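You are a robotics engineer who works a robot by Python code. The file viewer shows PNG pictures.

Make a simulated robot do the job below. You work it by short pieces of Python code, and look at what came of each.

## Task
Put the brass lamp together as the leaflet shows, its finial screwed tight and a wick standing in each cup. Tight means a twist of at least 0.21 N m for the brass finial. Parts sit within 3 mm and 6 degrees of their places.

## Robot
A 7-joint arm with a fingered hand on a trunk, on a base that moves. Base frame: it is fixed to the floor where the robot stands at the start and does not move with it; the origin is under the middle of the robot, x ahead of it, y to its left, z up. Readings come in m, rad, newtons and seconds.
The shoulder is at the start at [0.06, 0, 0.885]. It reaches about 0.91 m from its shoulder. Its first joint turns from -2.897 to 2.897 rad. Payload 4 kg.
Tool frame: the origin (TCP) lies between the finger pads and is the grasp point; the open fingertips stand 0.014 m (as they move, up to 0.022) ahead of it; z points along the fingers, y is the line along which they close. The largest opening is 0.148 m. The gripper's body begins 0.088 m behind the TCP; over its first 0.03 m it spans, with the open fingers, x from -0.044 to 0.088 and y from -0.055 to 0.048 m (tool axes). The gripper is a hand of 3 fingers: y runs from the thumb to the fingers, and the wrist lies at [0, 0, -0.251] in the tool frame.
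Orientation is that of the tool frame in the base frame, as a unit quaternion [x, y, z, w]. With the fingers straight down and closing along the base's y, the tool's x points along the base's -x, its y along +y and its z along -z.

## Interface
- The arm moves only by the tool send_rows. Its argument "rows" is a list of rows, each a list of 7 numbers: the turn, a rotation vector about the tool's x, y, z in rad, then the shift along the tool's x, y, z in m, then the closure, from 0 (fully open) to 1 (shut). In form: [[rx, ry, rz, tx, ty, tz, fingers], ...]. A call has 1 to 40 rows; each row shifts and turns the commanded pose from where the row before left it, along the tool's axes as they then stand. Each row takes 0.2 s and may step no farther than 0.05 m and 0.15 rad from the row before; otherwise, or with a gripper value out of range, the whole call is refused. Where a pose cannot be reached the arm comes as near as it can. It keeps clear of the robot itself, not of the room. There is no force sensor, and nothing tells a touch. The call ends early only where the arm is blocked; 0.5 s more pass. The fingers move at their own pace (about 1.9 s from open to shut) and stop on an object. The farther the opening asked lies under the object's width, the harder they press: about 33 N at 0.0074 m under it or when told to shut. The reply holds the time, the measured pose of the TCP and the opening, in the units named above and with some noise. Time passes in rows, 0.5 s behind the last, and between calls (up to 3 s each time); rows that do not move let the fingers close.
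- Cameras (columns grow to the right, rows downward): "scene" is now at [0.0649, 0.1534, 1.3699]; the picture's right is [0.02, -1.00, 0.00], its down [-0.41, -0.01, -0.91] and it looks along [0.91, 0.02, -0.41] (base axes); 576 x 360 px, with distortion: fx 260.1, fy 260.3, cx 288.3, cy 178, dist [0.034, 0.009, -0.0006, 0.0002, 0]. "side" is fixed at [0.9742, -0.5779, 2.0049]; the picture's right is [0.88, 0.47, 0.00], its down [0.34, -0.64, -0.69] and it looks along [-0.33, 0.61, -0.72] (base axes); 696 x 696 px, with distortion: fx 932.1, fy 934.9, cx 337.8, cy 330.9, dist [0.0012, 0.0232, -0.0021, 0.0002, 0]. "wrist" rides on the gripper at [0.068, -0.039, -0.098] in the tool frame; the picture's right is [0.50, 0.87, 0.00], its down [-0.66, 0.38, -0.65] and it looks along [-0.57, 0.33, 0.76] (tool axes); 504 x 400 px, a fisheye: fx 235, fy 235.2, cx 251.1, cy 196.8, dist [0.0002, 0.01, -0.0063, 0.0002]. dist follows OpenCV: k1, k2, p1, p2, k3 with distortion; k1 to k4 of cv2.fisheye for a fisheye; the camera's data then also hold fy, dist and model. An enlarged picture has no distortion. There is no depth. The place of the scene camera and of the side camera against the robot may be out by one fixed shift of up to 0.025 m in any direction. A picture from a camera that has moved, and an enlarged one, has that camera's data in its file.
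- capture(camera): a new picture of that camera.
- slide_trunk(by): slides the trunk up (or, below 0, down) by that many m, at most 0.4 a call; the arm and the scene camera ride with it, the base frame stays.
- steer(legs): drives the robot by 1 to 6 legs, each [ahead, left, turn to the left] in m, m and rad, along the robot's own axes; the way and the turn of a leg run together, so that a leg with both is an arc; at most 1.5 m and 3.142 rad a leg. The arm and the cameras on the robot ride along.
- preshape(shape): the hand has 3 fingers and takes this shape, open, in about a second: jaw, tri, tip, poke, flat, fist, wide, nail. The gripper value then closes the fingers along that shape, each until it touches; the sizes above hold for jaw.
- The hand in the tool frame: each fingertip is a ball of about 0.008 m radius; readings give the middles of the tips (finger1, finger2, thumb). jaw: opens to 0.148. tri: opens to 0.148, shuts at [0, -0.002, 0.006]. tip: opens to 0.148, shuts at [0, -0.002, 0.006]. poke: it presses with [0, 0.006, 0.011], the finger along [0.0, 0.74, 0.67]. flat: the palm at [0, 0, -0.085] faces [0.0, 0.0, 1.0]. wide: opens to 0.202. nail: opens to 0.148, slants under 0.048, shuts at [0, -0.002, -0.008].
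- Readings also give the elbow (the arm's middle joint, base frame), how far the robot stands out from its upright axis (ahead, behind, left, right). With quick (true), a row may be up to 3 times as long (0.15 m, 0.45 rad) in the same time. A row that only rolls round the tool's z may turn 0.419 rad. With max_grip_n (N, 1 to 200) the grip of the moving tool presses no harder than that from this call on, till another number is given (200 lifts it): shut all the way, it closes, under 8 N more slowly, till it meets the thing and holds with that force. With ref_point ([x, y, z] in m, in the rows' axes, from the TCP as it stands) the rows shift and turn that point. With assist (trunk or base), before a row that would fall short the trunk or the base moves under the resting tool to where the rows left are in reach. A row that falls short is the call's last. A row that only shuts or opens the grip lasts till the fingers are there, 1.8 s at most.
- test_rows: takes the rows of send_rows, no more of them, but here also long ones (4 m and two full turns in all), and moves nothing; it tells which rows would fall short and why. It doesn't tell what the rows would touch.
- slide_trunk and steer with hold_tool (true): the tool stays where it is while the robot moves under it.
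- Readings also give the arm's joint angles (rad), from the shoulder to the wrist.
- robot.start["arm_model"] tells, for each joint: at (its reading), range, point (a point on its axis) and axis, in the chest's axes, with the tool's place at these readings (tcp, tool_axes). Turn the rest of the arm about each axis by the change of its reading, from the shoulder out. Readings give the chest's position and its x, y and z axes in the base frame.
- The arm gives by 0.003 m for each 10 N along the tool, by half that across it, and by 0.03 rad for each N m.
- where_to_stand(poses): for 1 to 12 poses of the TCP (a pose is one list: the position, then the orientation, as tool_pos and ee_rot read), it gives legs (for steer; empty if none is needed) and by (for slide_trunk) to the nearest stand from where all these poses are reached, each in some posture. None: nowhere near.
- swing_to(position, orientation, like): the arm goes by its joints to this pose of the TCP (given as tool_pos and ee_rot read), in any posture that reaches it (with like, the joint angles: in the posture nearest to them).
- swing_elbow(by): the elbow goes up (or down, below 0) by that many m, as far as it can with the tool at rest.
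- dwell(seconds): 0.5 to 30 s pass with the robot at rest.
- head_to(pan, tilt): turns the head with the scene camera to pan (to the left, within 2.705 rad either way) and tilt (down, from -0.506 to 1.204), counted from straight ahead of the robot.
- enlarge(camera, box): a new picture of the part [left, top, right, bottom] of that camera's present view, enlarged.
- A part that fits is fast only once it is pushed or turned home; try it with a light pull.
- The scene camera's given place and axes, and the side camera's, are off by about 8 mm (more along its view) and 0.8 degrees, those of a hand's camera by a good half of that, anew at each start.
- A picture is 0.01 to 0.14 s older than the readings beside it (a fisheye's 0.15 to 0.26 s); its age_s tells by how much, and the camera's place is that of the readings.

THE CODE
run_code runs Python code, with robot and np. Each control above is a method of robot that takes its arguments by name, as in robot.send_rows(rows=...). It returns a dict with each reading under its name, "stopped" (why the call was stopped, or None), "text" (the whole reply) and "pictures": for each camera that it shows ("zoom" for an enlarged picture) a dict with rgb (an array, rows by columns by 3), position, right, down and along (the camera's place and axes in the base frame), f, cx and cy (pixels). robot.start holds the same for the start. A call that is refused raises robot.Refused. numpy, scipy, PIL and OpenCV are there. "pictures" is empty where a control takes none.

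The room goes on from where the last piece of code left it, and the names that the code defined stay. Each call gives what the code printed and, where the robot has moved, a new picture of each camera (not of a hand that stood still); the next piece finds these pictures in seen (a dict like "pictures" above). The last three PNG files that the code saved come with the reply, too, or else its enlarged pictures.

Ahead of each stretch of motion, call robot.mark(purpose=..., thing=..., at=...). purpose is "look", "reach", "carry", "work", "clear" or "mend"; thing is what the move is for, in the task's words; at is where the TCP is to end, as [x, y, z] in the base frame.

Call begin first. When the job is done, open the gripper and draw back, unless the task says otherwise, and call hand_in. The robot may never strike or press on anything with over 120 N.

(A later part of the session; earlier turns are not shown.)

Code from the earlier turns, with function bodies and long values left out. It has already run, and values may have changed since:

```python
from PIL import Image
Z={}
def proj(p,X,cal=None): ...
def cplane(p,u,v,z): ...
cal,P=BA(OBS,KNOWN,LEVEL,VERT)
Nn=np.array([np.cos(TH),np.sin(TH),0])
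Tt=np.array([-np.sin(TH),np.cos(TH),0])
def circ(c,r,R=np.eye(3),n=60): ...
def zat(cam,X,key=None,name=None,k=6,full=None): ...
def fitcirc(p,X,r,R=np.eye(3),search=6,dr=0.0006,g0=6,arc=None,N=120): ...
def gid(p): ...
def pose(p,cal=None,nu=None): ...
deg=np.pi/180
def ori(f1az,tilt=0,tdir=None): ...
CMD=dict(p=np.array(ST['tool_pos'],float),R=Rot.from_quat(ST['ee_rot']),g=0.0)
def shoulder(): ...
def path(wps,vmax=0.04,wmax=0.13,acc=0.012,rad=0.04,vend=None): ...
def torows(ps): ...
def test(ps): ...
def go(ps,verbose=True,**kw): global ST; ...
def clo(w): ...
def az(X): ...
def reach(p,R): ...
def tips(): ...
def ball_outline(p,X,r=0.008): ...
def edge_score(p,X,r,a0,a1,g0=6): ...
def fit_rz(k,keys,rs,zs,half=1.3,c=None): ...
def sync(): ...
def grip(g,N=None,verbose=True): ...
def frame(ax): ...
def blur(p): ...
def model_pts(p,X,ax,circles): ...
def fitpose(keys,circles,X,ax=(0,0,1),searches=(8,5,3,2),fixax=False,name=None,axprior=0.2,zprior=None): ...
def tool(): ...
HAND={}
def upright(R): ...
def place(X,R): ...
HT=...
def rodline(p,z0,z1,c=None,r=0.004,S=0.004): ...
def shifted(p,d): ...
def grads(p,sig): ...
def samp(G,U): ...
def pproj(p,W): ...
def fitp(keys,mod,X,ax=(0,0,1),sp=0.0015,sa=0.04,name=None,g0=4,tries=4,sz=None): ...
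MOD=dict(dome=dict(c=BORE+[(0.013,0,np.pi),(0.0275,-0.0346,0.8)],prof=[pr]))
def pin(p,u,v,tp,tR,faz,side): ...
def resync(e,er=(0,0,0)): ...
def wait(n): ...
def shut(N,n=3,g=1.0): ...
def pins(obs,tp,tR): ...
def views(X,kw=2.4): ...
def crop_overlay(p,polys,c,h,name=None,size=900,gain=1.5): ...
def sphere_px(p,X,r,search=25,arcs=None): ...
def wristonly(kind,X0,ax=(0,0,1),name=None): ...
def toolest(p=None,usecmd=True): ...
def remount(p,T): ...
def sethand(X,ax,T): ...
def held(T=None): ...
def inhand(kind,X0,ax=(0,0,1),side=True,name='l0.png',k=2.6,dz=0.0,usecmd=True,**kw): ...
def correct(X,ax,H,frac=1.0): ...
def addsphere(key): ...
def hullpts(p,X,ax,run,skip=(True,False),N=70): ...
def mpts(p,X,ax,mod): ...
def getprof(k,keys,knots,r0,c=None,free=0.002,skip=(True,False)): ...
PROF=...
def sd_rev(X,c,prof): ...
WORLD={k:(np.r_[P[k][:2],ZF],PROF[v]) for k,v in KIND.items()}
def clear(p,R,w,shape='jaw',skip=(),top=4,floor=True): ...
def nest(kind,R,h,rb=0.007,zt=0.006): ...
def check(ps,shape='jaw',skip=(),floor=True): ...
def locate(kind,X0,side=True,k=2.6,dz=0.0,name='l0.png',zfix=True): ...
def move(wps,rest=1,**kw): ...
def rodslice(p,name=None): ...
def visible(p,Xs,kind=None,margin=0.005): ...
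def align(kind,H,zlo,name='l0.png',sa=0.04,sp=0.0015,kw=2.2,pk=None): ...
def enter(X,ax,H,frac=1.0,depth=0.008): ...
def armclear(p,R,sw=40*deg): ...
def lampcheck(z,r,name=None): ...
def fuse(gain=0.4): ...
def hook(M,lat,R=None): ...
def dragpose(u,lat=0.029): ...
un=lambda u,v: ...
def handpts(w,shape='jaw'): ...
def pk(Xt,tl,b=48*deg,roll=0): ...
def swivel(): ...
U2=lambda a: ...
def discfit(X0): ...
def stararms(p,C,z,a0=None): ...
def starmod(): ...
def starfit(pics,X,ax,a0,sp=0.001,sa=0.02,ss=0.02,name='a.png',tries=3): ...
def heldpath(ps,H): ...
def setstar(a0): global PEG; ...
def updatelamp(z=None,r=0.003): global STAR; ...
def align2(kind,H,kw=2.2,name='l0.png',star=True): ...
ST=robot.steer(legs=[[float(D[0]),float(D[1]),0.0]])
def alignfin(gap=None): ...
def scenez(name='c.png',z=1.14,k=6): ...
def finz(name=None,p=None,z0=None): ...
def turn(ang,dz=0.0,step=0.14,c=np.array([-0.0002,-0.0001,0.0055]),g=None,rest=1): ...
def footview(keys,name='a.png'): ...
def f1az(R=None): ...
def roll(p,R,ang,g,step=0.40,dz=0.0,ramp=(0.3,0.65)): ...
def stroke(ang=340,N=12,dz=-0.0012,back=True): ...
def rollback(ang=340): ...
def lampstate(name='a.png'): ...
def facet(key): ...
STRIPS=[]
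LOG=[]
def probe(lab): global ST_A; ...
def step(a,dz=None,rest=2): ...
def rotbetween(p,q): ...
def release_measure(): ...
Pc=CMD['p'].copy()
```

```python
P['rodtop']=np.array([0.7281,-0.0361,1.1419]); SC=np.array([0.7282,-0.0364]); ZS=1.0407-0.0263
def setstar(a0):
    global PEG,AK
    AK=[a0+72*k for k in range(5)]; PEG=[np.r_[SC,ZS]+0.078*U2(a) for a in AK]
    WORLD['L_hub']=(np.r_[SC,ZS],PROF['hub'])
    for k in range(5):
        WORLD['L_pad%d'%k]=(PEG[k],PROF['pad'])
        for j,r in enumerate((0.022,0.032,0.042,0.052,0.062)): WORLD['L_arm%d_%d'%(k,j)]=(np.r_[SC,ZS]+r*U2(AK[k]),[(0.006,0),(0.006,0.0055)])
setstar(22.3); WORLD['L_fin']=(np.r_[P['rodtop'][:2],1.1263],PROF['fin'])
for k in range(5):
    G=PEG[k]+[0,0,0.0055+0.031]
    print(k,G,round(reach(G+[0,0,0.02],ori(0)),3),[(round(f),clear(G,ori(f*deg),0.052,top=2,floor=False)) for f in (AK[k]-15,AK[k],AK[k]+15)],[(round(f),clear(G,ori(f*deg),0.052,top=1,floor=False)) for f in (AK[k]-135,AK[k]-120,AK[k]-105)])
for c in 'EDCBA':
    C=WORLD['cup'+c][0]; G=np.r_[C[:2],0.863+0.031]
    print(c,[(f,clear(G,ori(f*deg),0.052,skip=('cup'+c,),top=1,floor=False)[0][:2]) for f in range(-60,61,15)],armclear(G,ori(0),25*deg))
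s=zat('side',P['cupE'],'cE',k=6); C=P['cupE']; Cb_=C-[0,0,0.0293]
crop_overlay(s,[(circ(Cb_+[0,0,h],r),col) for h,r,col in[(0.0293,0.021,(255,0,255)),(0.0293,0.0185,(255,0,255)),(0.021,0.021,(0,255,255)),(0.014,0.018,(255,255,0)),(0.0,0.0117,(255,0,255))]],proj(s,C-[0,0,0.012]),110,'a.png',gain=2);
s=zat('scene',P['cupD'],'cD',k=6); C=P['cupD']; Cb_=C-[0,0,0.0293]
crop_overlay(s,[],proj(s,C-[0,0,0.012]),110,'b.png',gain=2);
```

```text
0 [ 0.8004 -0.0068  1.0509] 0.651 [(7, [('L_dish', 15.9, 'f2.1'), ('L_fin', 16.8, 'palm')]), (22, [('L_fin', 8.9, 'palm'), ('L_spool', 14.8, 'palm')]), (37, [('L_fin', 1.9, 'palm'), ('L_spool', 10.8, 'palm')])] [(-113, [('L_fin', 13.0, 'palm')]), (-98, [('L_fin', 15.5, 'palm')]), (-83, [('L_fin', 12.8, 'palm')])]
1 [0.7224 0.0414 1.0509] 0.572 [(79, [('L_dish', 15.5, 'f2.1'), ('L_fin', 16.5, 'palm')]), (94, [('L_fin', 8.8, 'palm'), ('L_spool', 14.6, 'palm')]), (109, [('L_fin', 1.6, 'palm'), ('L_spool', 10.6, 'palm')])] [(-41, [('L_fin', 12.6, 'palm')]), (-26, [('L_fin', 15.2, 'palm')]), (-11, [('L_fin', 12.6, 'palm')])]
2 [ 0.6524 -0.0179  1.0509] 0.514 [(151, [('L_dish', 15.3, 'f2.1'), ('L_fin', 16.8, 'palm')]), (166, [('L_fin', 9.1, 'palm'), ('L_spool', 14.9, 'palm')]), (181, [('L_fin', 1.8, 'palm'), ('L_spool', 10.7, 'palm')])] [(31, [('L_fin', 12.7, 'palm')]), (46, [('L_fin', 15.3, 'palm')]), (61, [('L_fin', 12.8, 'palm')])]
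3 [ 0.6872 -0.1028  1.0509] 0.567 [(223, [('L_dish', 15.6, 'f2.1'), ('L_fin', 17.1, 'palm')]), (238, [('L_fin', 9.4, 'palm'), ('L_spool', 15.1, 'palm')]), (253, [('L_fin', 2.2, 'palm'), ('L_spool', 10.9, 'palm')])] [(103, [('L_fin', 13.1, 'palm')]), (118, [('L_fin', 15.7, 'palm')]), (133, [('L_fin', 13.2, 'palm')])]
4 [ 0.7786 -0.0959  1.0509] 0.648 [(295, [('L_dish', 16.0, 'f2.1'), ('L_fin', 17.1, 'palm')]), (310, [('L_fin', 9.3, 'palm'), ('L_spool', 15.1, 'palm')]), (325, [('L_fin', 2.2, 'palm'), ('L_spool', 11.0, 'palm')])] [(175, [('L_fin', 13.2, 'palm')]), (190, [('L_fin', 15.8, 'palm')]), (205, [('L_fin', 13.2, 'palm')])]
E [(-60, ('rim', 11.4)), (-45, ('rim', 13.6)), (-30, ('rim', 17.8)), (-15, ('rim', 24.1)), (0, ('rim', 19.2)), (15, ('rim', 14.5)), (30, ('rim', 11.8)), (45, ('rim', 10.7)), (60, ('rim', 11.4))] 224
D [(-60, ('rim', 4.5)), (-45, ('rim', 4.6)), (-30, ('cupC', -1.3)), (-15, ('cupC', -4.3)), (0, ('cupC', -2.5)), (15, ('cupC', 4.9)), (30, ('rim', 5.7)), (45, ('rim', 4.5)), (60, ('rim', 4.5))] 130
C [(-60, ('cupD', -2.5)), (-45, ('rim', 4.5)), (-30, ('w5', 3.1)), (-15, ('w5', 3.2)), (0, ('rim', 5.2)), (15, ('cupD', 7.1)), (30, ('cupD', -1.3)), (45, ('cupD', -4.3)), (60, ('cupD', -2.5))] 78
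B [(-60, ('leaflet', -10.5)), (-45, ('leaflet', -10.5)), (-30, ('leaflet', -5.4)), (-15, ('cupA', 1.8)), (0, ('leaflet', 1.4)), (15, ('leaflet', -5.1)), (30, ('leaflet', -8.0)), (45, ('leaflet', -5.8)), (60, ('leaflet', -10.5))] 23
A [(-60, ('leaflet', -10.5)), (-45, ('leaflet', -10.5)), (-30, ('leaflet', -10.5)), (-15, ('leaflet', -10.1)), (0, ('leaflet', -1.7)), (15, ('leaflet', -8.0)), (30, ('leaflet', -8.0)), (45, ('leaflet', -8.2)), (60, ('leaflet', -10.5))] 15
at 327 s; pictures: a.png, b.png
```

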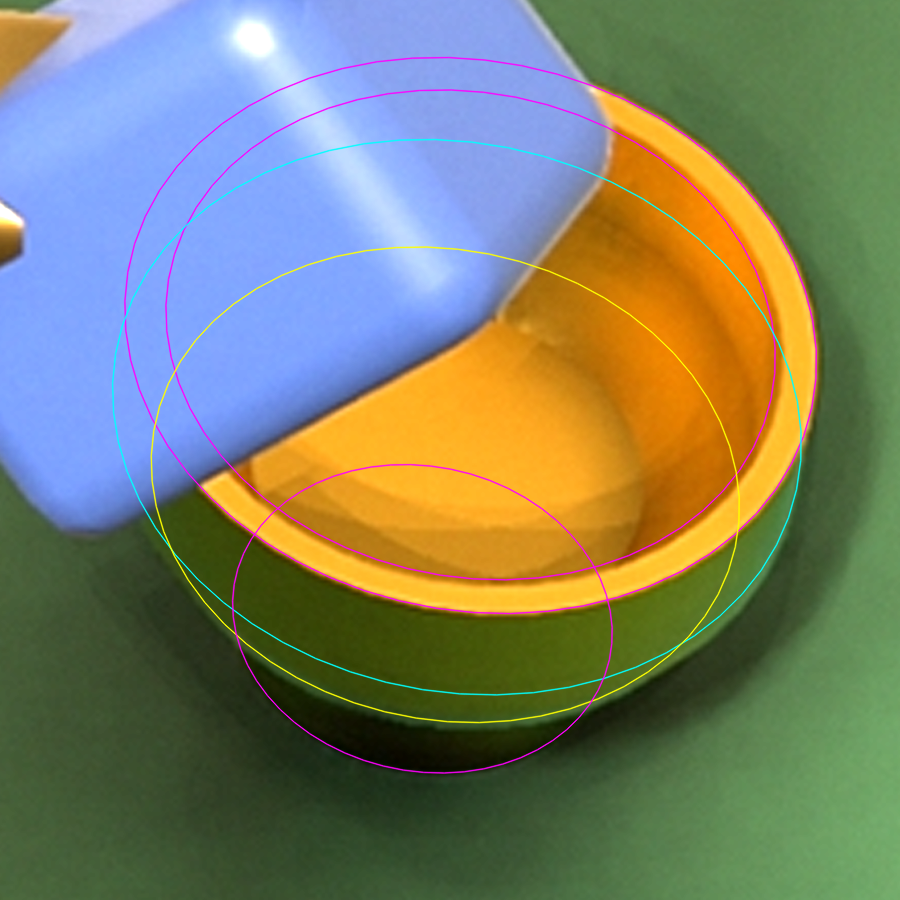

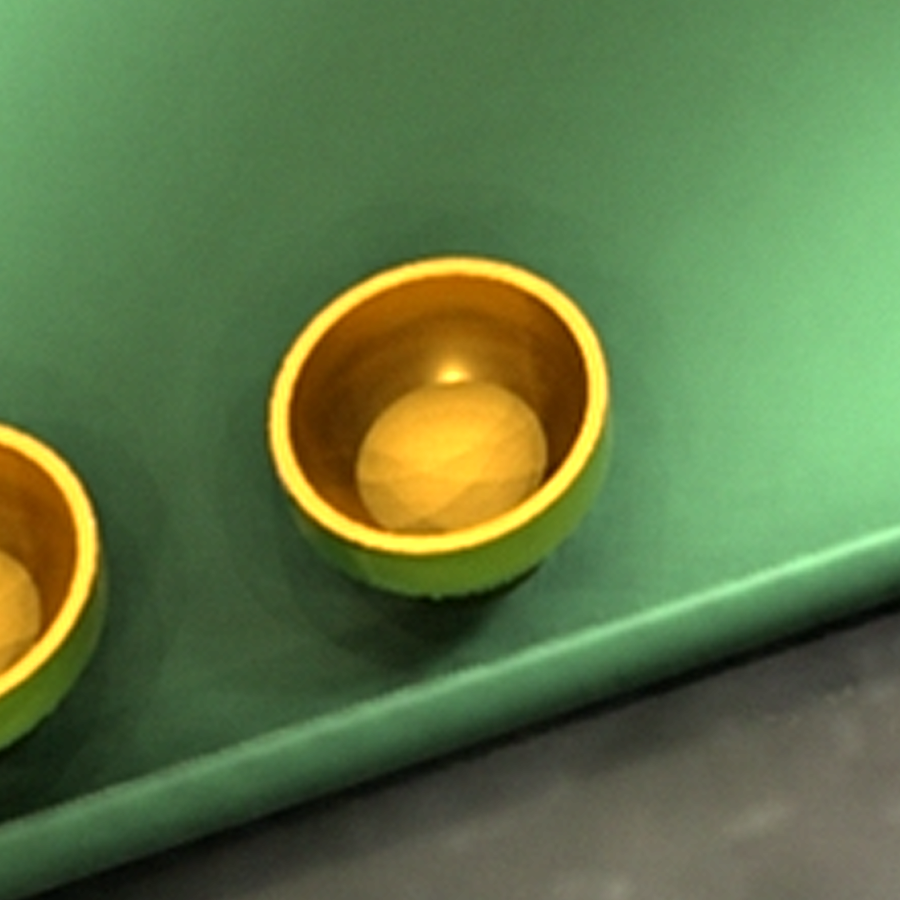

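```python
MOD['cup']=dict(c=[(0.021,0,np.pi),(0.0187,0,np.pi),(0.012,-0.0152,-1.2)])
GC=clo(0.052); ZG=0.863+0.0293-0.0038+0.006
def cuppose(c,f): return np.r_[P['cup'+c][:2],ZG],ori(f*deg)
G,Rc=cuppose('E',-5); p0=CMD['p'].copy()
ps=path([(p0+[0,0,0.04],CMD['R'],GC,0.02),(p0+[0.012,0.09,0.04],ori(-33*deg),GC),(G+[-0.003,-0.02,0.13],Rc,GC),(G+[0,0,0.024],Rc,GC)],vmax=0.04,acc=0.009,rad=0.05); ps+=[ps[-1]]
m=check(ps); r=test(ps+[(G,Rc,GC)]); assert 'every row' in r['text'] and m>3
robot.mark(purpose="reach", thing="first cup (step 11)", at=list(map(float,G)))
go(ps); fuse()
def cupsee(X0,name='l0.png'):
    w=zat('wrist',X0,'vw',k=2.4); w=remount(w,(CMD['p']+[0,0,-0.0005],CMD['R']))
    X,ax=fitp([w],MOD['cup'],X0,sa=1e-4,sp=0.002,tries=3,name=name); print('seen - map',((X-X0)*1e3).round(1)); return X
X=cupsee(P['cupE'])
```

```text
rows 18 reach 0.6296 [('L_fin', (6.2, 'th.0', 0)), ('L_spool', (15.0, 'th.0', 0)), ('cupE', (15.4, 'f1.0', 16)), ('rod', (16.8, 'th.0', 0)), ('rim', (37.8, 'f2.0', 16))]
every row is in reach
fingertips at the last pose, as now bent (base frame): [[0.776, 0.262, 0.888], [0.732, 0.242, 0.888], [0.736, 0.29, 0.888]]
t 331.2 rows 18 pos [0.7476, 0.2639, 0.9193] err mm [-1.7 -0.3  0.8] mrad [-2.4  1.5  5.1] w 0.0512 tips [[0.0289, 0.0168, 0.0059], [-0.0284, 0.0165, 0.0061], [-0.0005, -0.0341, 0.0065]] q [-0.6, 1.063, -0.576, 1.107, 0.555, 1.121, 1.164] elbow [0.4457, 0.2331, 1.2835] trunk [-0.583, 0.007]
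resync [-0.9 -1.2  1.2] [-2.   1.7  3.7]
fit [0.751  0.2648 0.8905] [0.002 0.002 1.   ] [0.915, 0.915, 0.915]
seen - map [ 1.6  0.6 -2.2]
at 331 s; pictures: scene, wrist, side, l0.png
```

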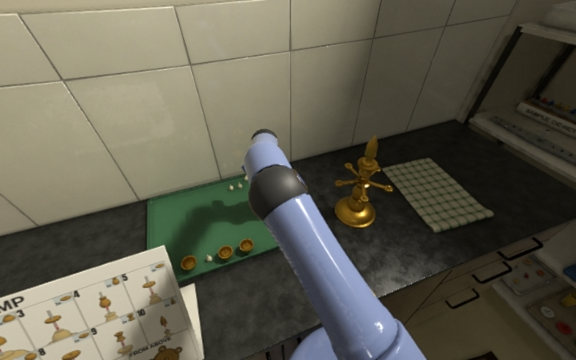

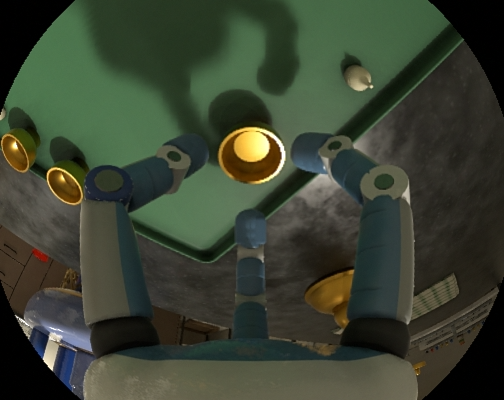

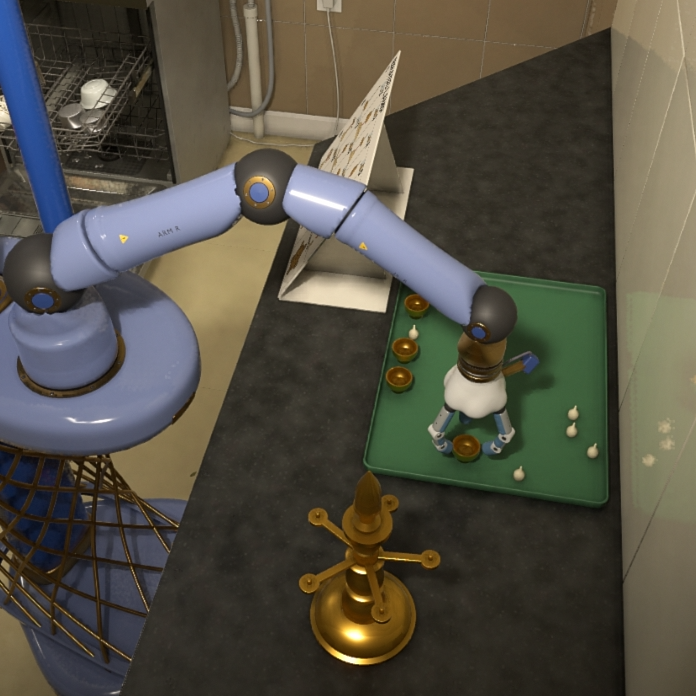

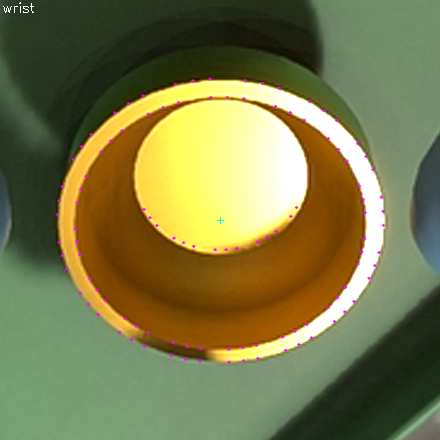

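```python
w=remount(Z['vw'],(CMD['p']+[0,0,-0.0005],CMD['R'])); best=[]
for dd in np.arange(0.013,0.017,0.0001):
    for r_ in np.arange(0.0112,0.013,0.0001):
        W=circ(X-[0,0,dd],r_,n=80); E=pproj(w,W); t=np.gradient(E,axis=0); t/=np.linalg.norm(t,axis=1)[:,None]; G_=samp(grads(w,1.0),E); g_=np.linalg.norm(G_[...,:3]*t[...,1:]-G_[...,3:]*t[...,:1],axis=-1); best.append(((g_/(g_+20)).mean(),dd,r_))
print(max(best)); _,dd,r_=max(best); MOD['cup']=dict(c=[(0.021,0,np.pi),(0.0187,0,np.pi),(r_,-dd,-1.3)])
def takecup(c,X,Rc,k):
    G=np.r_[X[:2],X[2]+0.0029]
    move([(G,Rc,GC)],vmax=0.009,acc=0.004,rest=0)
    shut(8,n=2)
    if not 0.033<ST['width']<0.043: print('BAD WIDTH'); return None
    shut(14,n=1)
    if not 0.033<ST['width']<0.043: print('BAD WIDTH'); return None
    del WORLD['cup'+c]; robot.mark(purpose="carry", thing="cup (step 11)", at=[float(a) for a in PEG[k]+[0,0,0.0365]])
    move([(CMD['p']+[0,0,0.016],Rc,1.0)],vmax=0.007,acc=0.004)
    HAND.update(h=np.array([0,0,0.002]),a=np.array([0,0,-1.]))
    Xh,axh=held(); w=zat('wrist',Xh,'vw',k=2.4); T=toolest(w); w=remount(w,T)
    X,ax=fitp([w],MOD['cup'],Xh,axh,sa=0.04,tries=4,name='l0.png'); sethand(X,ax,T); return X,ax
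X,ax=takecup('E',X+[0.0002,0.0002,0],Rc,0)
s=zat('side',X,'vs',k=6); fitp([s],MOD['cup'],X,ax,sa=0.03,sz=0.0002,tries=3,name='l1.png');
```

```text
(np.float64(0.7320649978214382), np.float64(0.013999999999999993), np.float64(0.011799999999999996))
t 332.7 rows 5 pos [0.7501, 0.2667, 0.8928] err mm [-1.1  1.7 -0.6] mrad [-2.4  1.5  5.1] w 0.0512 tips [[0.0289, 0.0168, 0.0059], [-0.0284, 0.0165, 0.0061], [-0.0005, -0.0341, 0.0065]] q [-0.593, 1.112, -0.559, 1.093, 0.565, 1.084, 1.166] elbow [0.4502, 0.238, 1.2675] trunk [-0.583, 0.007]
t 334.0 rows 2 pos [0.7501, 0.2667, 0.8925] err mm [-1.1  1.7 -0.9] mrad [-2.4  1.5  5.1] w 0.0364 tips [[0.022, 0.0131, 0.0061], [-0.0228, 0.0129, 0.0056], [0.0, -0.0259, 0.0064]] q [-0.593, 1.112, -0.557, 1.093, 0.567, 1.082, 1.166] elbow [0.4491, 0.2358, 1.2674] trunk [-0.583, 0.007]
t 334.4 rows 1 pos [0.7501, 0.2667, 0.8926] err mm [-1.1  1.7 -0.8] mrad [-2.4  1.5  5.1] w 0.0364 tips [[0.0219, 0.0118, 0.0057], [-0.0216, 0.0134, 0.0062], [-0.0002, -0.0263, 0.0048]] q [-0.593, 1.112, -0.557, 1.093, 0.567, 1.082, 1.166] elbow [0.4491, 0.2358, 1.2674] trunk [-0.583, 0.007]
t 335.7 rows 5 pos [0.7497, 0.2668, 0.9099] err mm [-1.5  1.8  0.5] mrad [-2.4  1.5  5.1] w 0.0363 tips [[0.0219, 0.0118, 0.0057], [-0.0216, 0.012, 0.0056], [-0.0003, -0.0259, 0.0054]] q [-0.597, 1.086, -0.564, 1.089, 0.555, 1.11, 1.173] elbow [0.4455, 0.2361, 1.2745] trunk [-0.583, 0.007]
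fit [0.7509 0.2674 0.9099] [ 0.004 -0.005  1.   ] [0.825, 0.825, 0.825, 0.825]
in hand [ 0.0005 -0.0006 -0.0009] [ 0.     0.006 -1.   ]
fit [0.7512 0.2631 0.9161] [-0.003  0.006  1.   ] [0.649, 0.649, 0.649]
at 336 s; pictures: scene, wrist, side, l0.png, l1.png
```

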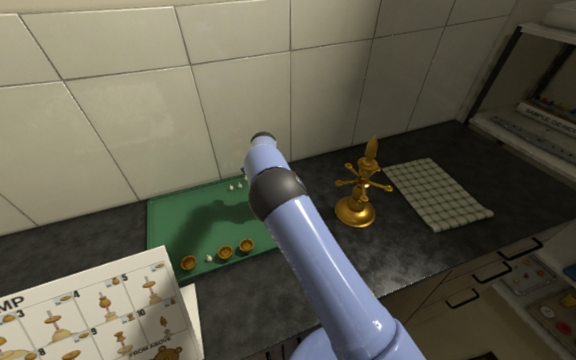

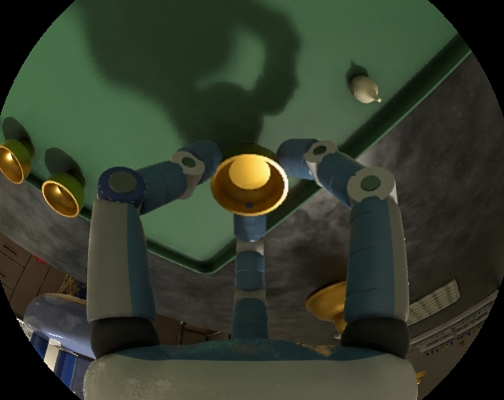

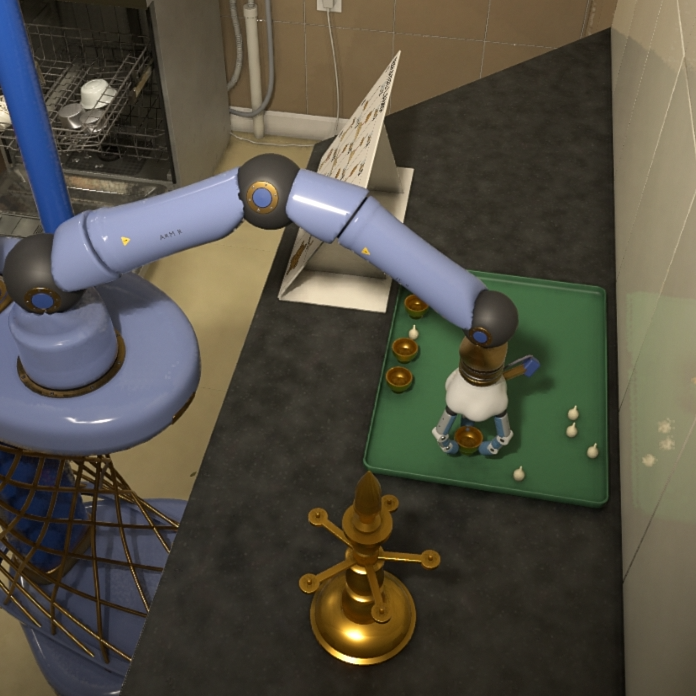

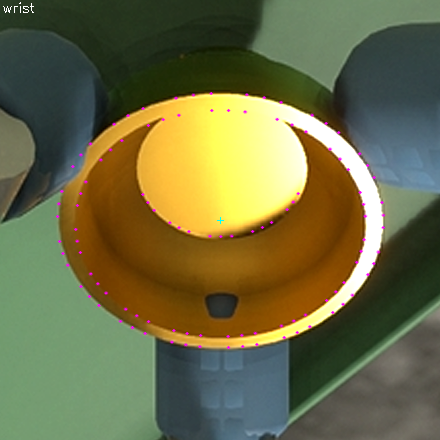

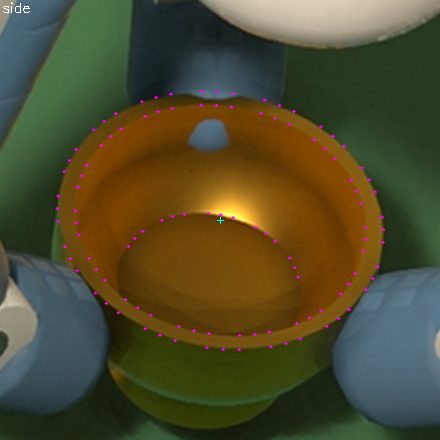

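```python
def heldclear(ps,kind,skip=()):
    pr=np.array(PROF[kind]); H=pr[-1,1]; worst=(1,None,None)
    for i,(p,R,g) in enumerate(ps):
        Xt=p+R.apply(HAND['h']); a=R.apply(HAND['a']); F=frame(a)
        W=np.vstack([circ(Xt-a*(H-h),r,F,24) for r,h in pr]+[Xt-a*H])
        for k,(c,q) in WORLD.items():
            if k in skip or np.linalg.norm(Xt[:2]-c[:2])>0.13: continue
            d=sd_rev(W,c,q).min()
            if d<worst[0]: worst=(d,k,i)
    print('held part clears',round(worst[0]*1e3,1),worst[1:]); return worst[0]*1e3
def padfit(p,C,a,name=None,S=0.003):
    "shift of the pad (top at C, its arm toward azimuth a+180) in the picture, within the pad's plane"
    an=np.linspace(-2.7,2.7,70)+a*deg; W=[0.012*np.c_[np.cos(an),np.sin(an),0*an]]; Tn=[np.c_[-np.sin(an),np.cos(an),0*an]]
    for sg in(-1,1): r=np.linspace(0.014,0.05,14)[:,None]; W.append(-r*U2(a)+sg*0.0045*U2(a+90)); Tn.append(np.tile(U2(a),(14,1)))
    W=C+np.vstack(W); Tn=np.vstack(Tn); v=visible(p,W,'cup',margin=0.0); W,Tn=W[v],Tn[v]
    if len(W)<8: print('pad hidden'); return None
    D=np.stack(np.meshgrid(np.arange(-S,S,0.0001),np.arange(-S,S,0.0001),[0]),-1).reshape(-1,1,3)
    E=pproj(p,W+D); t=pproj(p,W+D+1e-4*Tn)-E; t/=np.linalg.norm(t,axis=-1,keepdims=True); G=samp(grads(p,1.0),E); g=np.linalg.norm(G[...,:3]*t[...,1:]-G[...,3:]*t[...,:1],axis=-1); sc=(g/(g+10)).mean(1)
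    d=D[sc.argmax(),0]; print('pad in',p['cam'],'points',len(W),'shift mm',(d[:2]*1e3).round(1),'score',round(sc.max(),2))
    im=crop_overlay(p,[(x,(255,0,255)) for x in (W+d)[::4]],proj(p,C),np.ptp(proj(p,circ(C,0.03))[:,0])/2,name,size=440); return d,im
def cupalign(k,side=True):
    Xh,axh=held(); w=zat('wrist',Xh-[0,0,0.015],'vw',k=2.0); T=toolest(w); w=remount(w,T); C=PEG[k]+[0,0,0.0055]
    Xw,axw=fitp([w],MOD['cup'],Xh,axh,sa=0.02,sp=0.001,sz=0.0006,tries=3,name='l1.png'); sethand(Xw,axw,T); ims=[np.array(Image.open('l1.png'))]
    foot=Xw-axw*HT['cup']; out={}
    r=padfit(w,C,AK[k])
    if r: ims.append(r[1]); out['wrist']=C+r[0]-foot
    if side:
        s=zat('side',Xh-[0,0,0.015],'vs',k=6); Xs1,axs1=fitp([s],MOD['cup'],Xw,axw,sp=0.0015,sa=0.01,sz=0.0002,name='l1.png',tries=3); ims.append(np.array(Image.open('l1.png')))
        o,_=pose(s); Xr=o+(Xs1-o)*(Xw[2]-o[2])/(Xs1[2]-o[2]); out['side']=C-(Xr-axw*HT['cup'])
    out['map']=C-foot; Image.fromarray(np.hstack(ims)).save('l1.png')
    print({n:(v*1e3).round(1).tolist() for n,v in out.items()},'axis',axw[:2].round(3)); return out,Xw,axw
def tocup(k,f,via):
    p1,R1=place(PEG[k]+[0,0,0.0134+0.004+HT['cup']],ori(f*deg)); p0=CMD['p'].copy(); R0=CMD['R']; f0=f1az()
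    pts=[p0+[0,0,0.06]]+[np.array(v) for v in via]+[p1+[0,0,0.012],p1]; L=np.r_[0,np.cumsum([np.linalg.norm(b-a) for a,b in zip(pts[:-1],pts[1:])])]; u=np.clip(L/max(L[-3],1e-6),0,1)
    wps=[(q,upright(ori((f0+(f-f0)*a)*deg)),1.0) for q,a in zip(pts,u)]; wps[0]=wps[0]+(0.022,); wps[-1]=wps[-1]+(0.008,)
    ps=path(wps,vmax=0.036,wmax=0.14,acc=0.007,rad=0.05); ps+=[ps[-1]]
    m=check(ps,floor=False); m2=heldclear(ps,'cup'); print('arm',min(armclear(p,R,25*deg) for p,R,g in ps)); r=test(ps); return ps,('every row' in r['text'] and m>3 and m2>3)
ps,ok=tocup(0,7,[(0.785,0.14,1.06),(0.798,0.05,1.075)])
if ok:
    go(ps); out,Xw,axw=cupalign(0)
```

```text
rows 18 reach 0.6488 [('L_fin', (16.7, 'palm', 16)), ('L_dish', (18.9, 'f2.1', 16)), ('L_pad0', (18.9, 'th.0', 16)), ('L_spool', (26.6, 'palm', 16)), ('rod', (30.1, 'palm', 15))]
held part clears 4.0 ('L_pad0', 16)
arm 230
every row is in reach
fingertips at the last pose, as now bent (base frame): [[0.825, -0.002, 1.053], [0.79, -0.029, 1.054], [0.784, 0.015, 1.053]]
t 339.7 rows 18 pos [0.7995, -0.0062, 1.0593] err mm [-0.8  1.4 -0.9] mrad [ 0.6 -1.7  1.5] w 0.0368 tips [[0.0219, 0.0118, 0.0057], [-0.0229, 0.0142, 0.0062], [0.0007, -0.0254, 0.0055]] q [-0.058, 1.019, -0.567, 0.703, 0.473, 1.499, 0.627] elbow [0.4807, 0.0729, 1.2986] trunk [-0.583, 0.007]
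fit [ 0.8001 -0.0063  1.0605] [0.007 0.012 1.   ] [0.919, 0.919, 0.919]
in hand [ 0.0002  0.     -0.0004] [ 0.014  0.001 -1.   ]
pad in wrist points 43 shift mm [0.8 2.8] score 0.75
fit [ 0.8009 -0.0095  1.0668] [-0.006  0.002  1.   ] [0.636, 0.632, 0.631]
{'wrist': [1.3, 2.7, -11.3], 'side': [0.8, -0.6, -11.3], 'map': [0.5, -0.1, -11.3]} axis [0.007 0.012]
at 340 s; pictures: scene, wrist, side, l1.png
```

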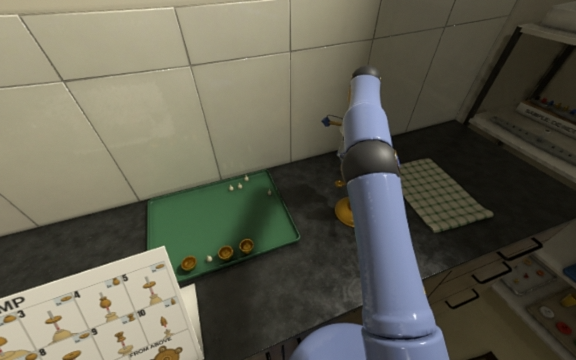

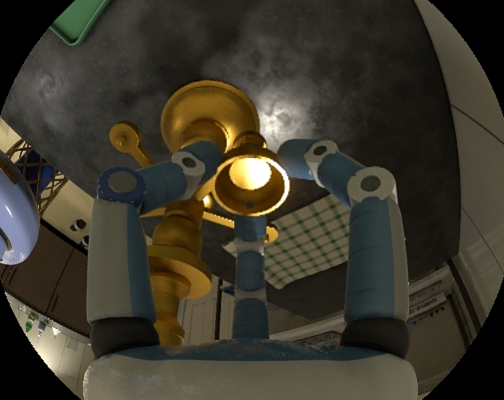

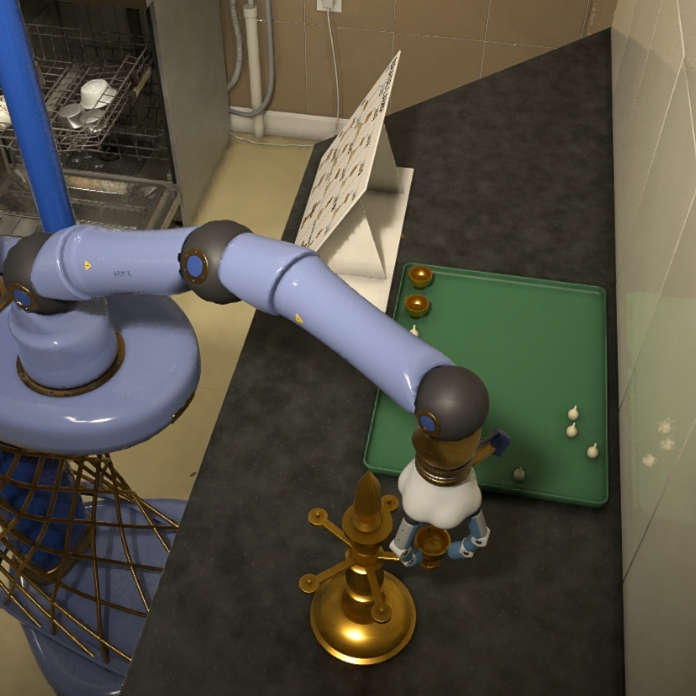

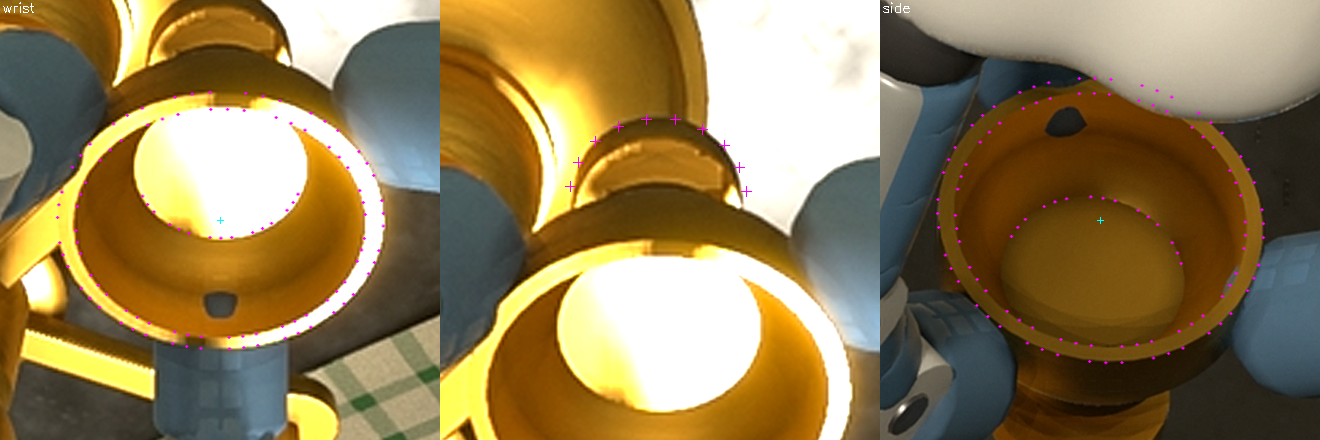

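```python
def padfit(p,C,a,name=None,S=0.0022):
    "shift of the pad (top at C, its arm toward azimuth a+180) in the picture, within the pad's plane"
    o,_=pose(p); a0=np.arctan2(*(o-C)[1::-1]); W=[];Tn=[]
    for an,dz in((np.linspace(-2.7,2.7,70)+a*deg,-0.0002),(np.linspace(-1.3,1.3,34)+a0,-0.0055)):
        W.append(np.c_[0.012*np.cos(an),0.012*np.sin(an),dz+0*an]); Tn.append(np.c_[-np.sin(an),np.cos(an),0*an])
    W=C+np.vstack(W); Tn=np.vstack(Tn); v=visible(p,W,'cup',margin=0.0); W,Tn=W[v],Tn[v]
    if len(W)<8: print('pad hidden'); return None
    D=np.stack(np.meshgrid(np.arange(-S,S,0.0001),np.arange(-S,S,0.0001),[0]),-1).reshape(-1,1,3)
    E=pproj(p,W+D); t=pproj(p,W+D+1e-4*Tn)-E; t/=np.linalg.norm(t,axis=-1,keepdims=True); G=samp(grads(p,1.0),E); g=np.linalg.norm(G[...,:3]*t[...,1:]-G[...,3:]*t[...,:1],axis=-1); sc=(g/(g+10)).mean(1)
    d=D[sc.argmax(),0]; print('pad in',p['cam'],'points',len(W),'shift mm',(d[:2]*1e3).round(1),'score',round(sc.max(),2))
    im=crop_overlay(p,[(x,(255,0,255)) for x in (W+d)[::4]],proj(p,C),np.ptp(proj(p,circ(C,0.03))[:,0])/2,name,size=440,gain=1.0); return d,im
out,Xw,axw=cupalign(0); Image.open('l1.png').save('a.png')
dd=(out['wrist']+out['side']+out['map'])/3; assert np.linalg.norm(dd[:2])<0.0015
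p=CMD['p']+np.r_[dd[:2]*0.8,0]; R=CMD['R']
move([(p-[0,0,0.002],R,1.0),(p-[0,0,0.008],R,1.0)],vmax=0.003,acc=0.002,rad=0.001)
out,Xw,axw=cupalign(0)
```

```text
fit [ 0.8002 -0.0064  1.0605] [0.007 0.011 1.   ] [0.918, 0.918, 0.918]
in hand [ 0.0002  0.0001 -0.0004] [ 0.013  0.002 -1.   ]
pad in wrist points 72 shift mm [-0.2  0.4] score 0.73
fit [ 0.801  -0.01    1.0678] [-0.005  0.006  1.   ] [0.639, 0.639, 0.638]
{'wrist': [0.2, 0.3, -11.3], 'side': [0.8, -0.7, -11.3], 'map': [0.4, -0.1, -11.3]} axis [0.007 0.011]
t 340.9 rows 5 pos [0.8017, -0.0077, 1.0526] err mm [1.  0.1 0.4] mrad [0.  0.2 1.5] w 0.0348 tips [[0.0189, 0.011, 0.0048], [-0.0189, 0.011, 0.0055], [0.0006, -0.023, 0.0056]] q [-0.056, 1.028, -0.564, 0.707, 0.473, 1.487, 0.627] elbow [0.4859, 0.0738, 1.2951] trunk [-0.583, 0.007]
fit [ 0.8018 -0.007   1.0529] [0.012 0.003 1.   ] [0.886, 0.884, 0.883]
in hand [ 0.0001  0.0002 -0.0004] [ 0.012  0.011 -1.   ]
pad in wrist points 65 shift mm [1.3 0.5] score 0.68
fit [ 0.8023 -0.0105  1.0606] [-0.015  0.002  1.   ] [0.557, 0.556, 0.546]
{'wrist': [0.2, 0.8, -3.7], 'side': [-0.2, -0.8, -3.7], 'map': [-1.1, 0.3, -3.7]} axis [0.012 0.003]
at 341 s; pictures: scene, wrist, side, a.png, l1.png
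```

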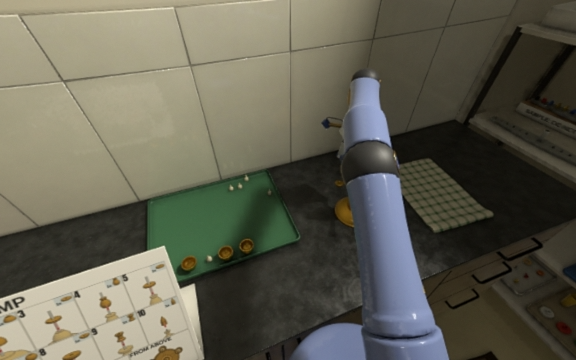

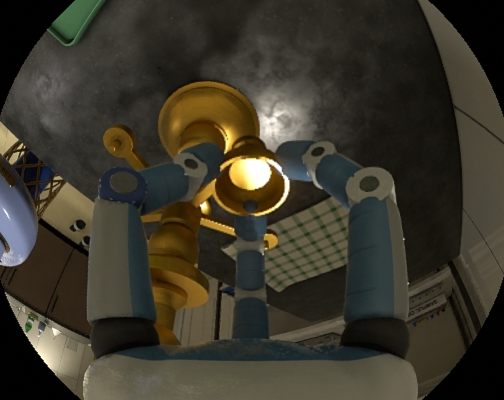

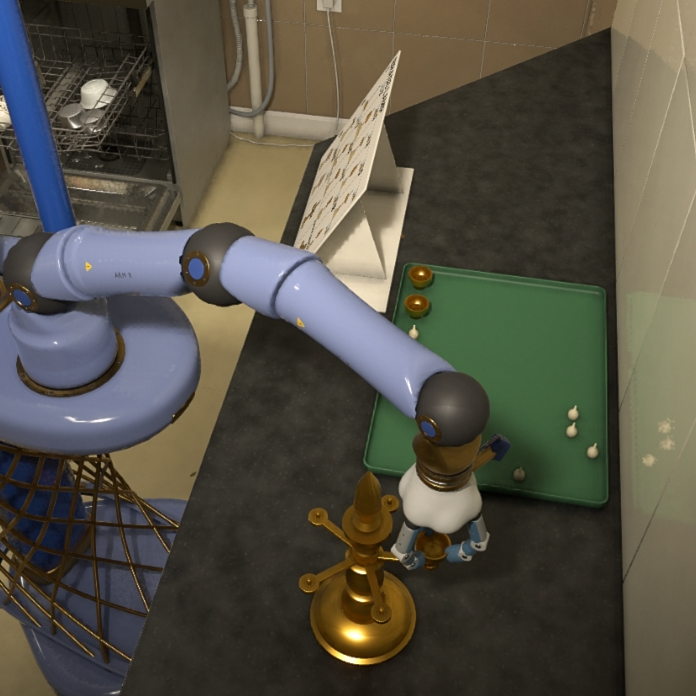

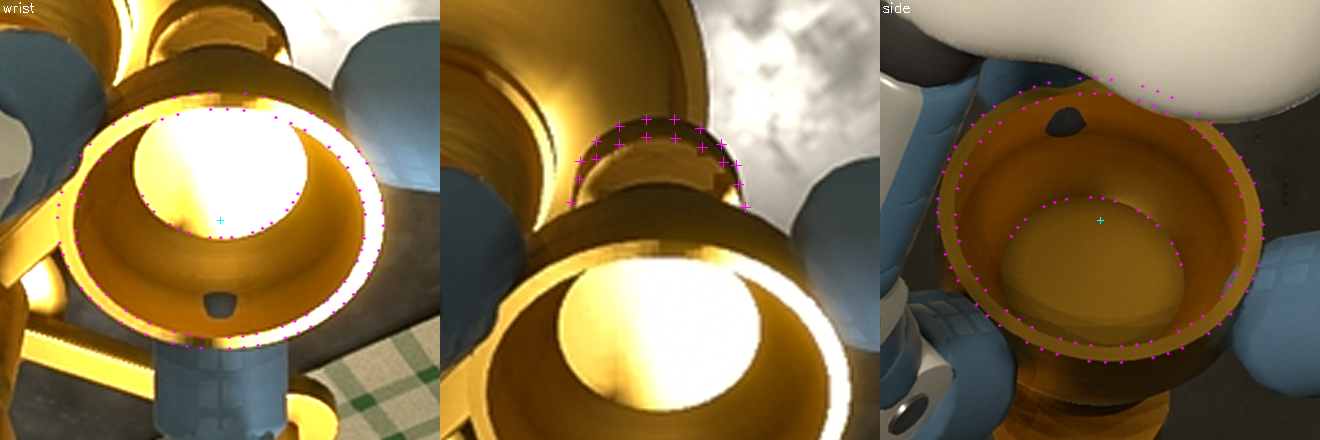

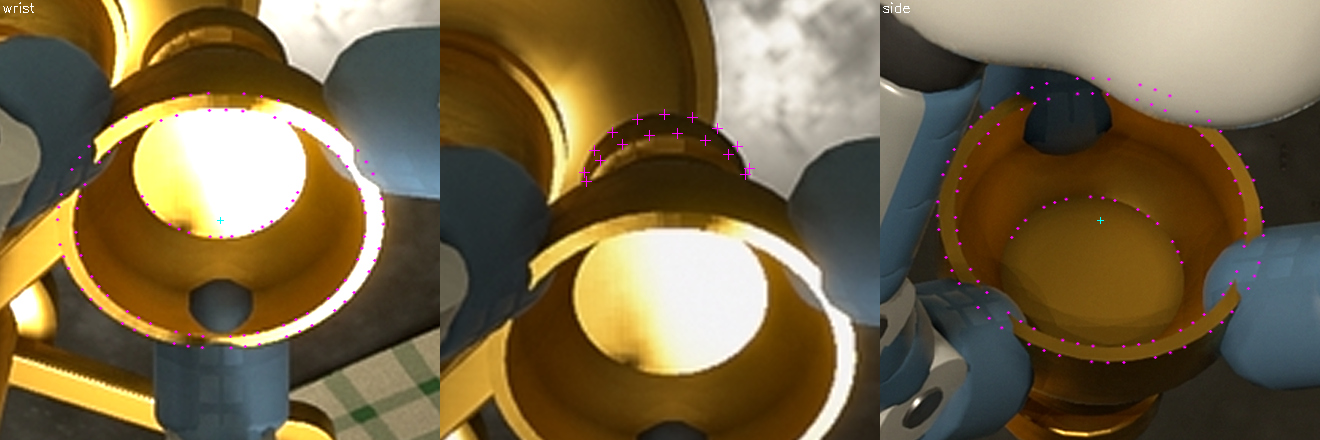

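```python
move([(CMD['p']-[0,0,0.0052],CMD['R'],1.0)],vmax=0.002,acc=0.002,max_grip_n=8)
out,Xw,axw=cupalign(0)
```

```text
t 341.9 rows 4 pos [0.799, -0.0065, 1.0471] err mm [-1.7  1.3  0.1] mrad [-1.3 -2.4  1.5] w 0.034 tips [[0.0189, 0.011, 0.0048], [-0.0189, 0.011, 0.0055], [0.0006, -0.023, 0.0056]] q [-0.063, 1.021, -0.564, 0.74, 0.473, 1.463, 0.618] elbow [0.4825, 0.0761, 1.2989] trunk [-0.583, 0.007]
fit [ 0.7995 -0.0067  1.0471] [ 0.007 -0.003  1.   ] [0.802, 0.802, 0.801]
in hand [-0.0001 -0.0004  0.0004] [ 0.005  0.014 -1.   ]
pad in wrist points 36 shift mm [0.1 0.9] score 0.69
fit [ 0.7997 -0.0062  1.0476] [-0.006 -0.012  1.   ] [0.526, 0.524, 0.522]
{'wrist': [1.2, 0.7, 2.1], 'side': [1.0, -1.0, 2.1], 'map': [1.1, -0.2, 2.1]} axis [ 0.007 -0.003]
at 342 s; pictures: scene, wrist, side, l1.png
```

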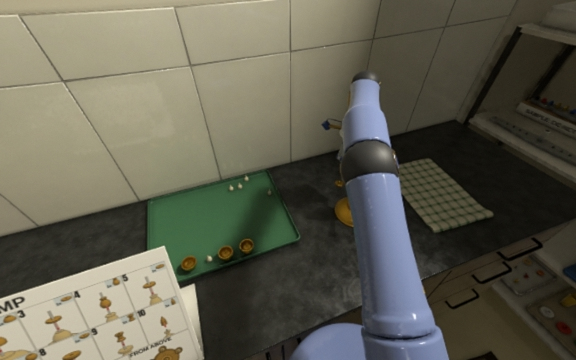

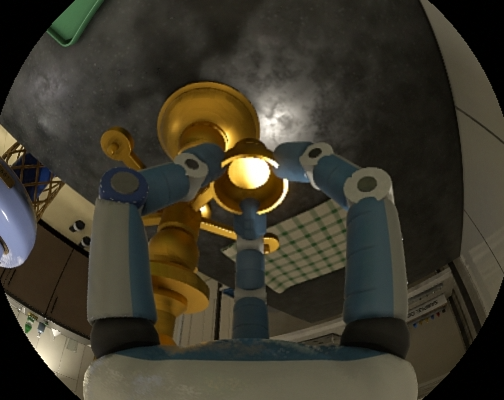

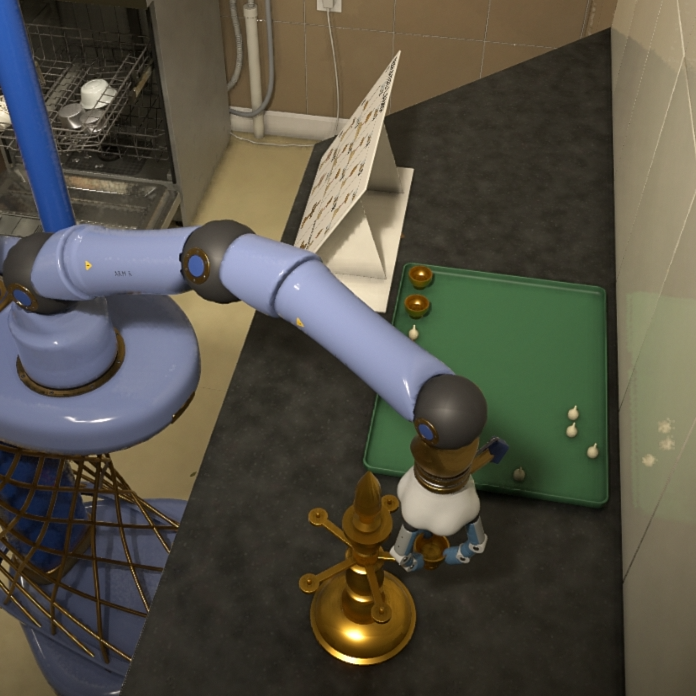

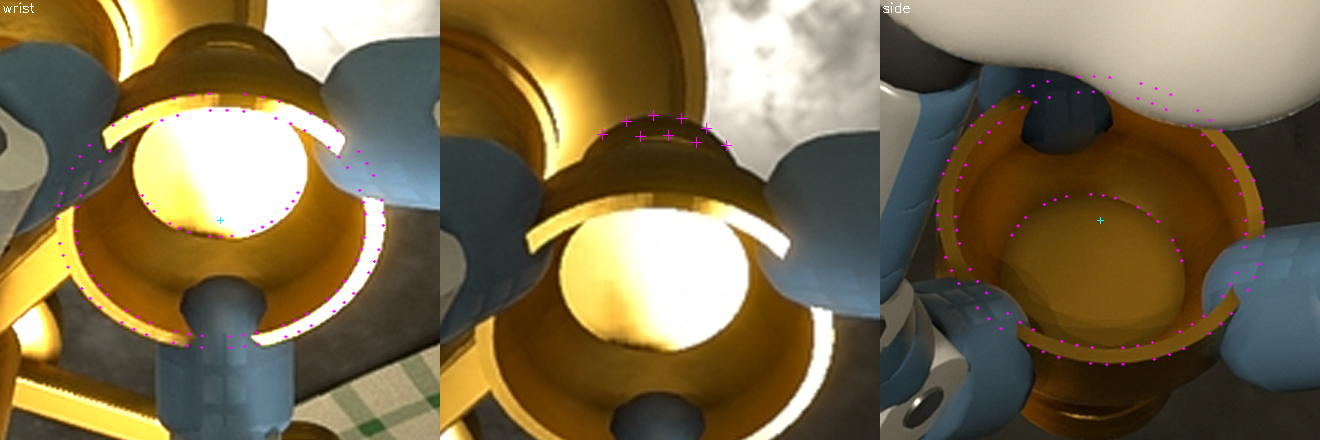

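```python
def footlook(k,name='a.png',wrist=True):
    C=PEG[k]+[0,0,0.0055]; s=zat('side',C+[0,0,0.01],'vs',k=6); ims=[crop_overlay(s,[],proj(s,C+[0,0,0.006]),110,size=600,gain=2.4)]
    if wrist:
        w=zat('wrist',C+[0,0,0.004],'vw2',k=5); ims.append(crop_overlay(w,[],proj(w,C+[0,0,0.002]),200,size=600,gain=1.3))
    Image.fromarray(np.hstack(ims)).save(name)
footlook(0)
```

```text
at 342 s; pictures: a.png
```

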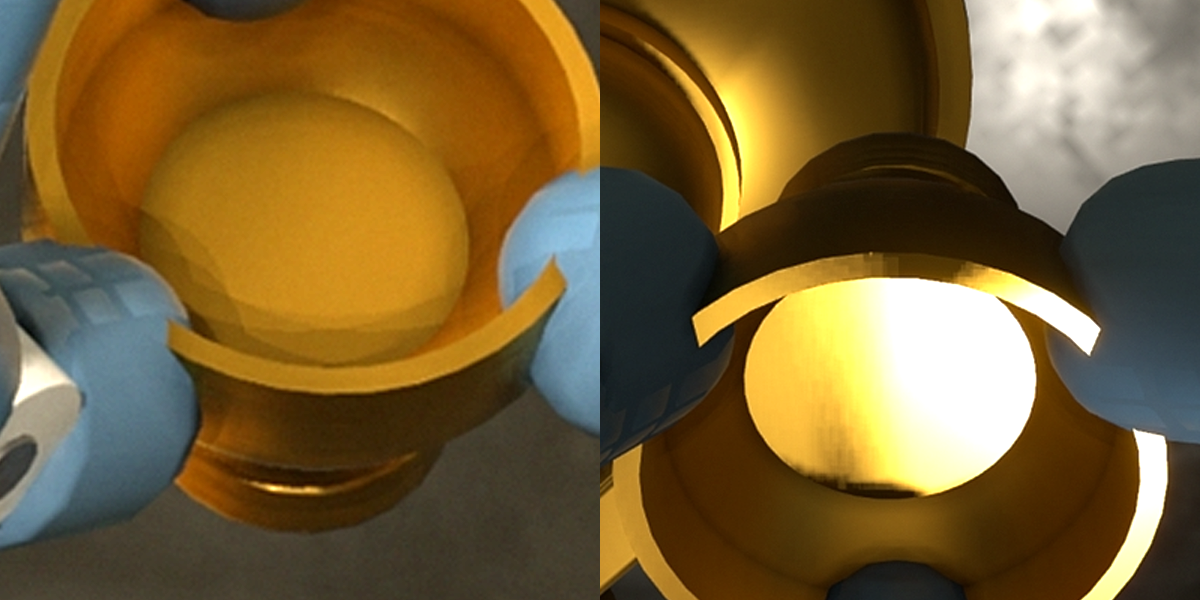

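```python
Z['c0a']=Z['vs']
move([(CMD['p']+[0.0004,-0.0002,-0.0025],CMD['R'],1.0)],vmax=0.002,acc=0.002)
footlook(0); Z['c0b']=Z['vs']
def rimz(p,k,X0=None):
    X=PEG[k]+[0,0,0.0055+0.0293]; c,rr,s,E=fitcirc(p,X,0.021,search=12,dr=0); x=cplane(p,*c,X[2])-X
    o,_=pose(p); h=(X-o)[:2]/np.linalg.norm((X-o)[:2]); kk=(o[2]-X[2])/np.linalg.norm((X-o)[:2]); print('cup',k,'rim: side offset mm',round(float(h[0]*x[1]-h[1]*x[0])*1e3,2),'height mm',round(float(x[:2]@h)*kk*1e3,2),'score',round(s,2))
rimz(Z['c0a'],0); rimz(Z['c0b'],0); lampstate('l0.png')
```

```text
t 342.5 rows 3 pos [0.7997, -0.0067, 1.0473] err mm [-1.4  1.3  2.8] mrad [-1.3 -2.4  1.5] w 0.0335 tips [[0.0189, 0.011, 0.0048], [-0.0202, 0.0112, 0.0049], [0.0006, -0.023, 0.0056]] q [-0.059, 1.03, -0.562, 0.723, 0.473, 1.47, 0.623] elbow [0.4809, 0.0755, 1.2928] trunk [-0.583, 0.007]
cup 0 rim: side offset mm 0.48 height mm -0.23 score 0.56
cup 0 rim: side offset mm 0.09 height mm -0.33 score 0.56
star [ 0.7284 -0.0365  1.0409] [ 0.0027 -0.002   1.    ] 22.0 [0.513, 0.513, 0.513]
at 343 s; pictures: scene, wrist, side, a.png, l0.png
```

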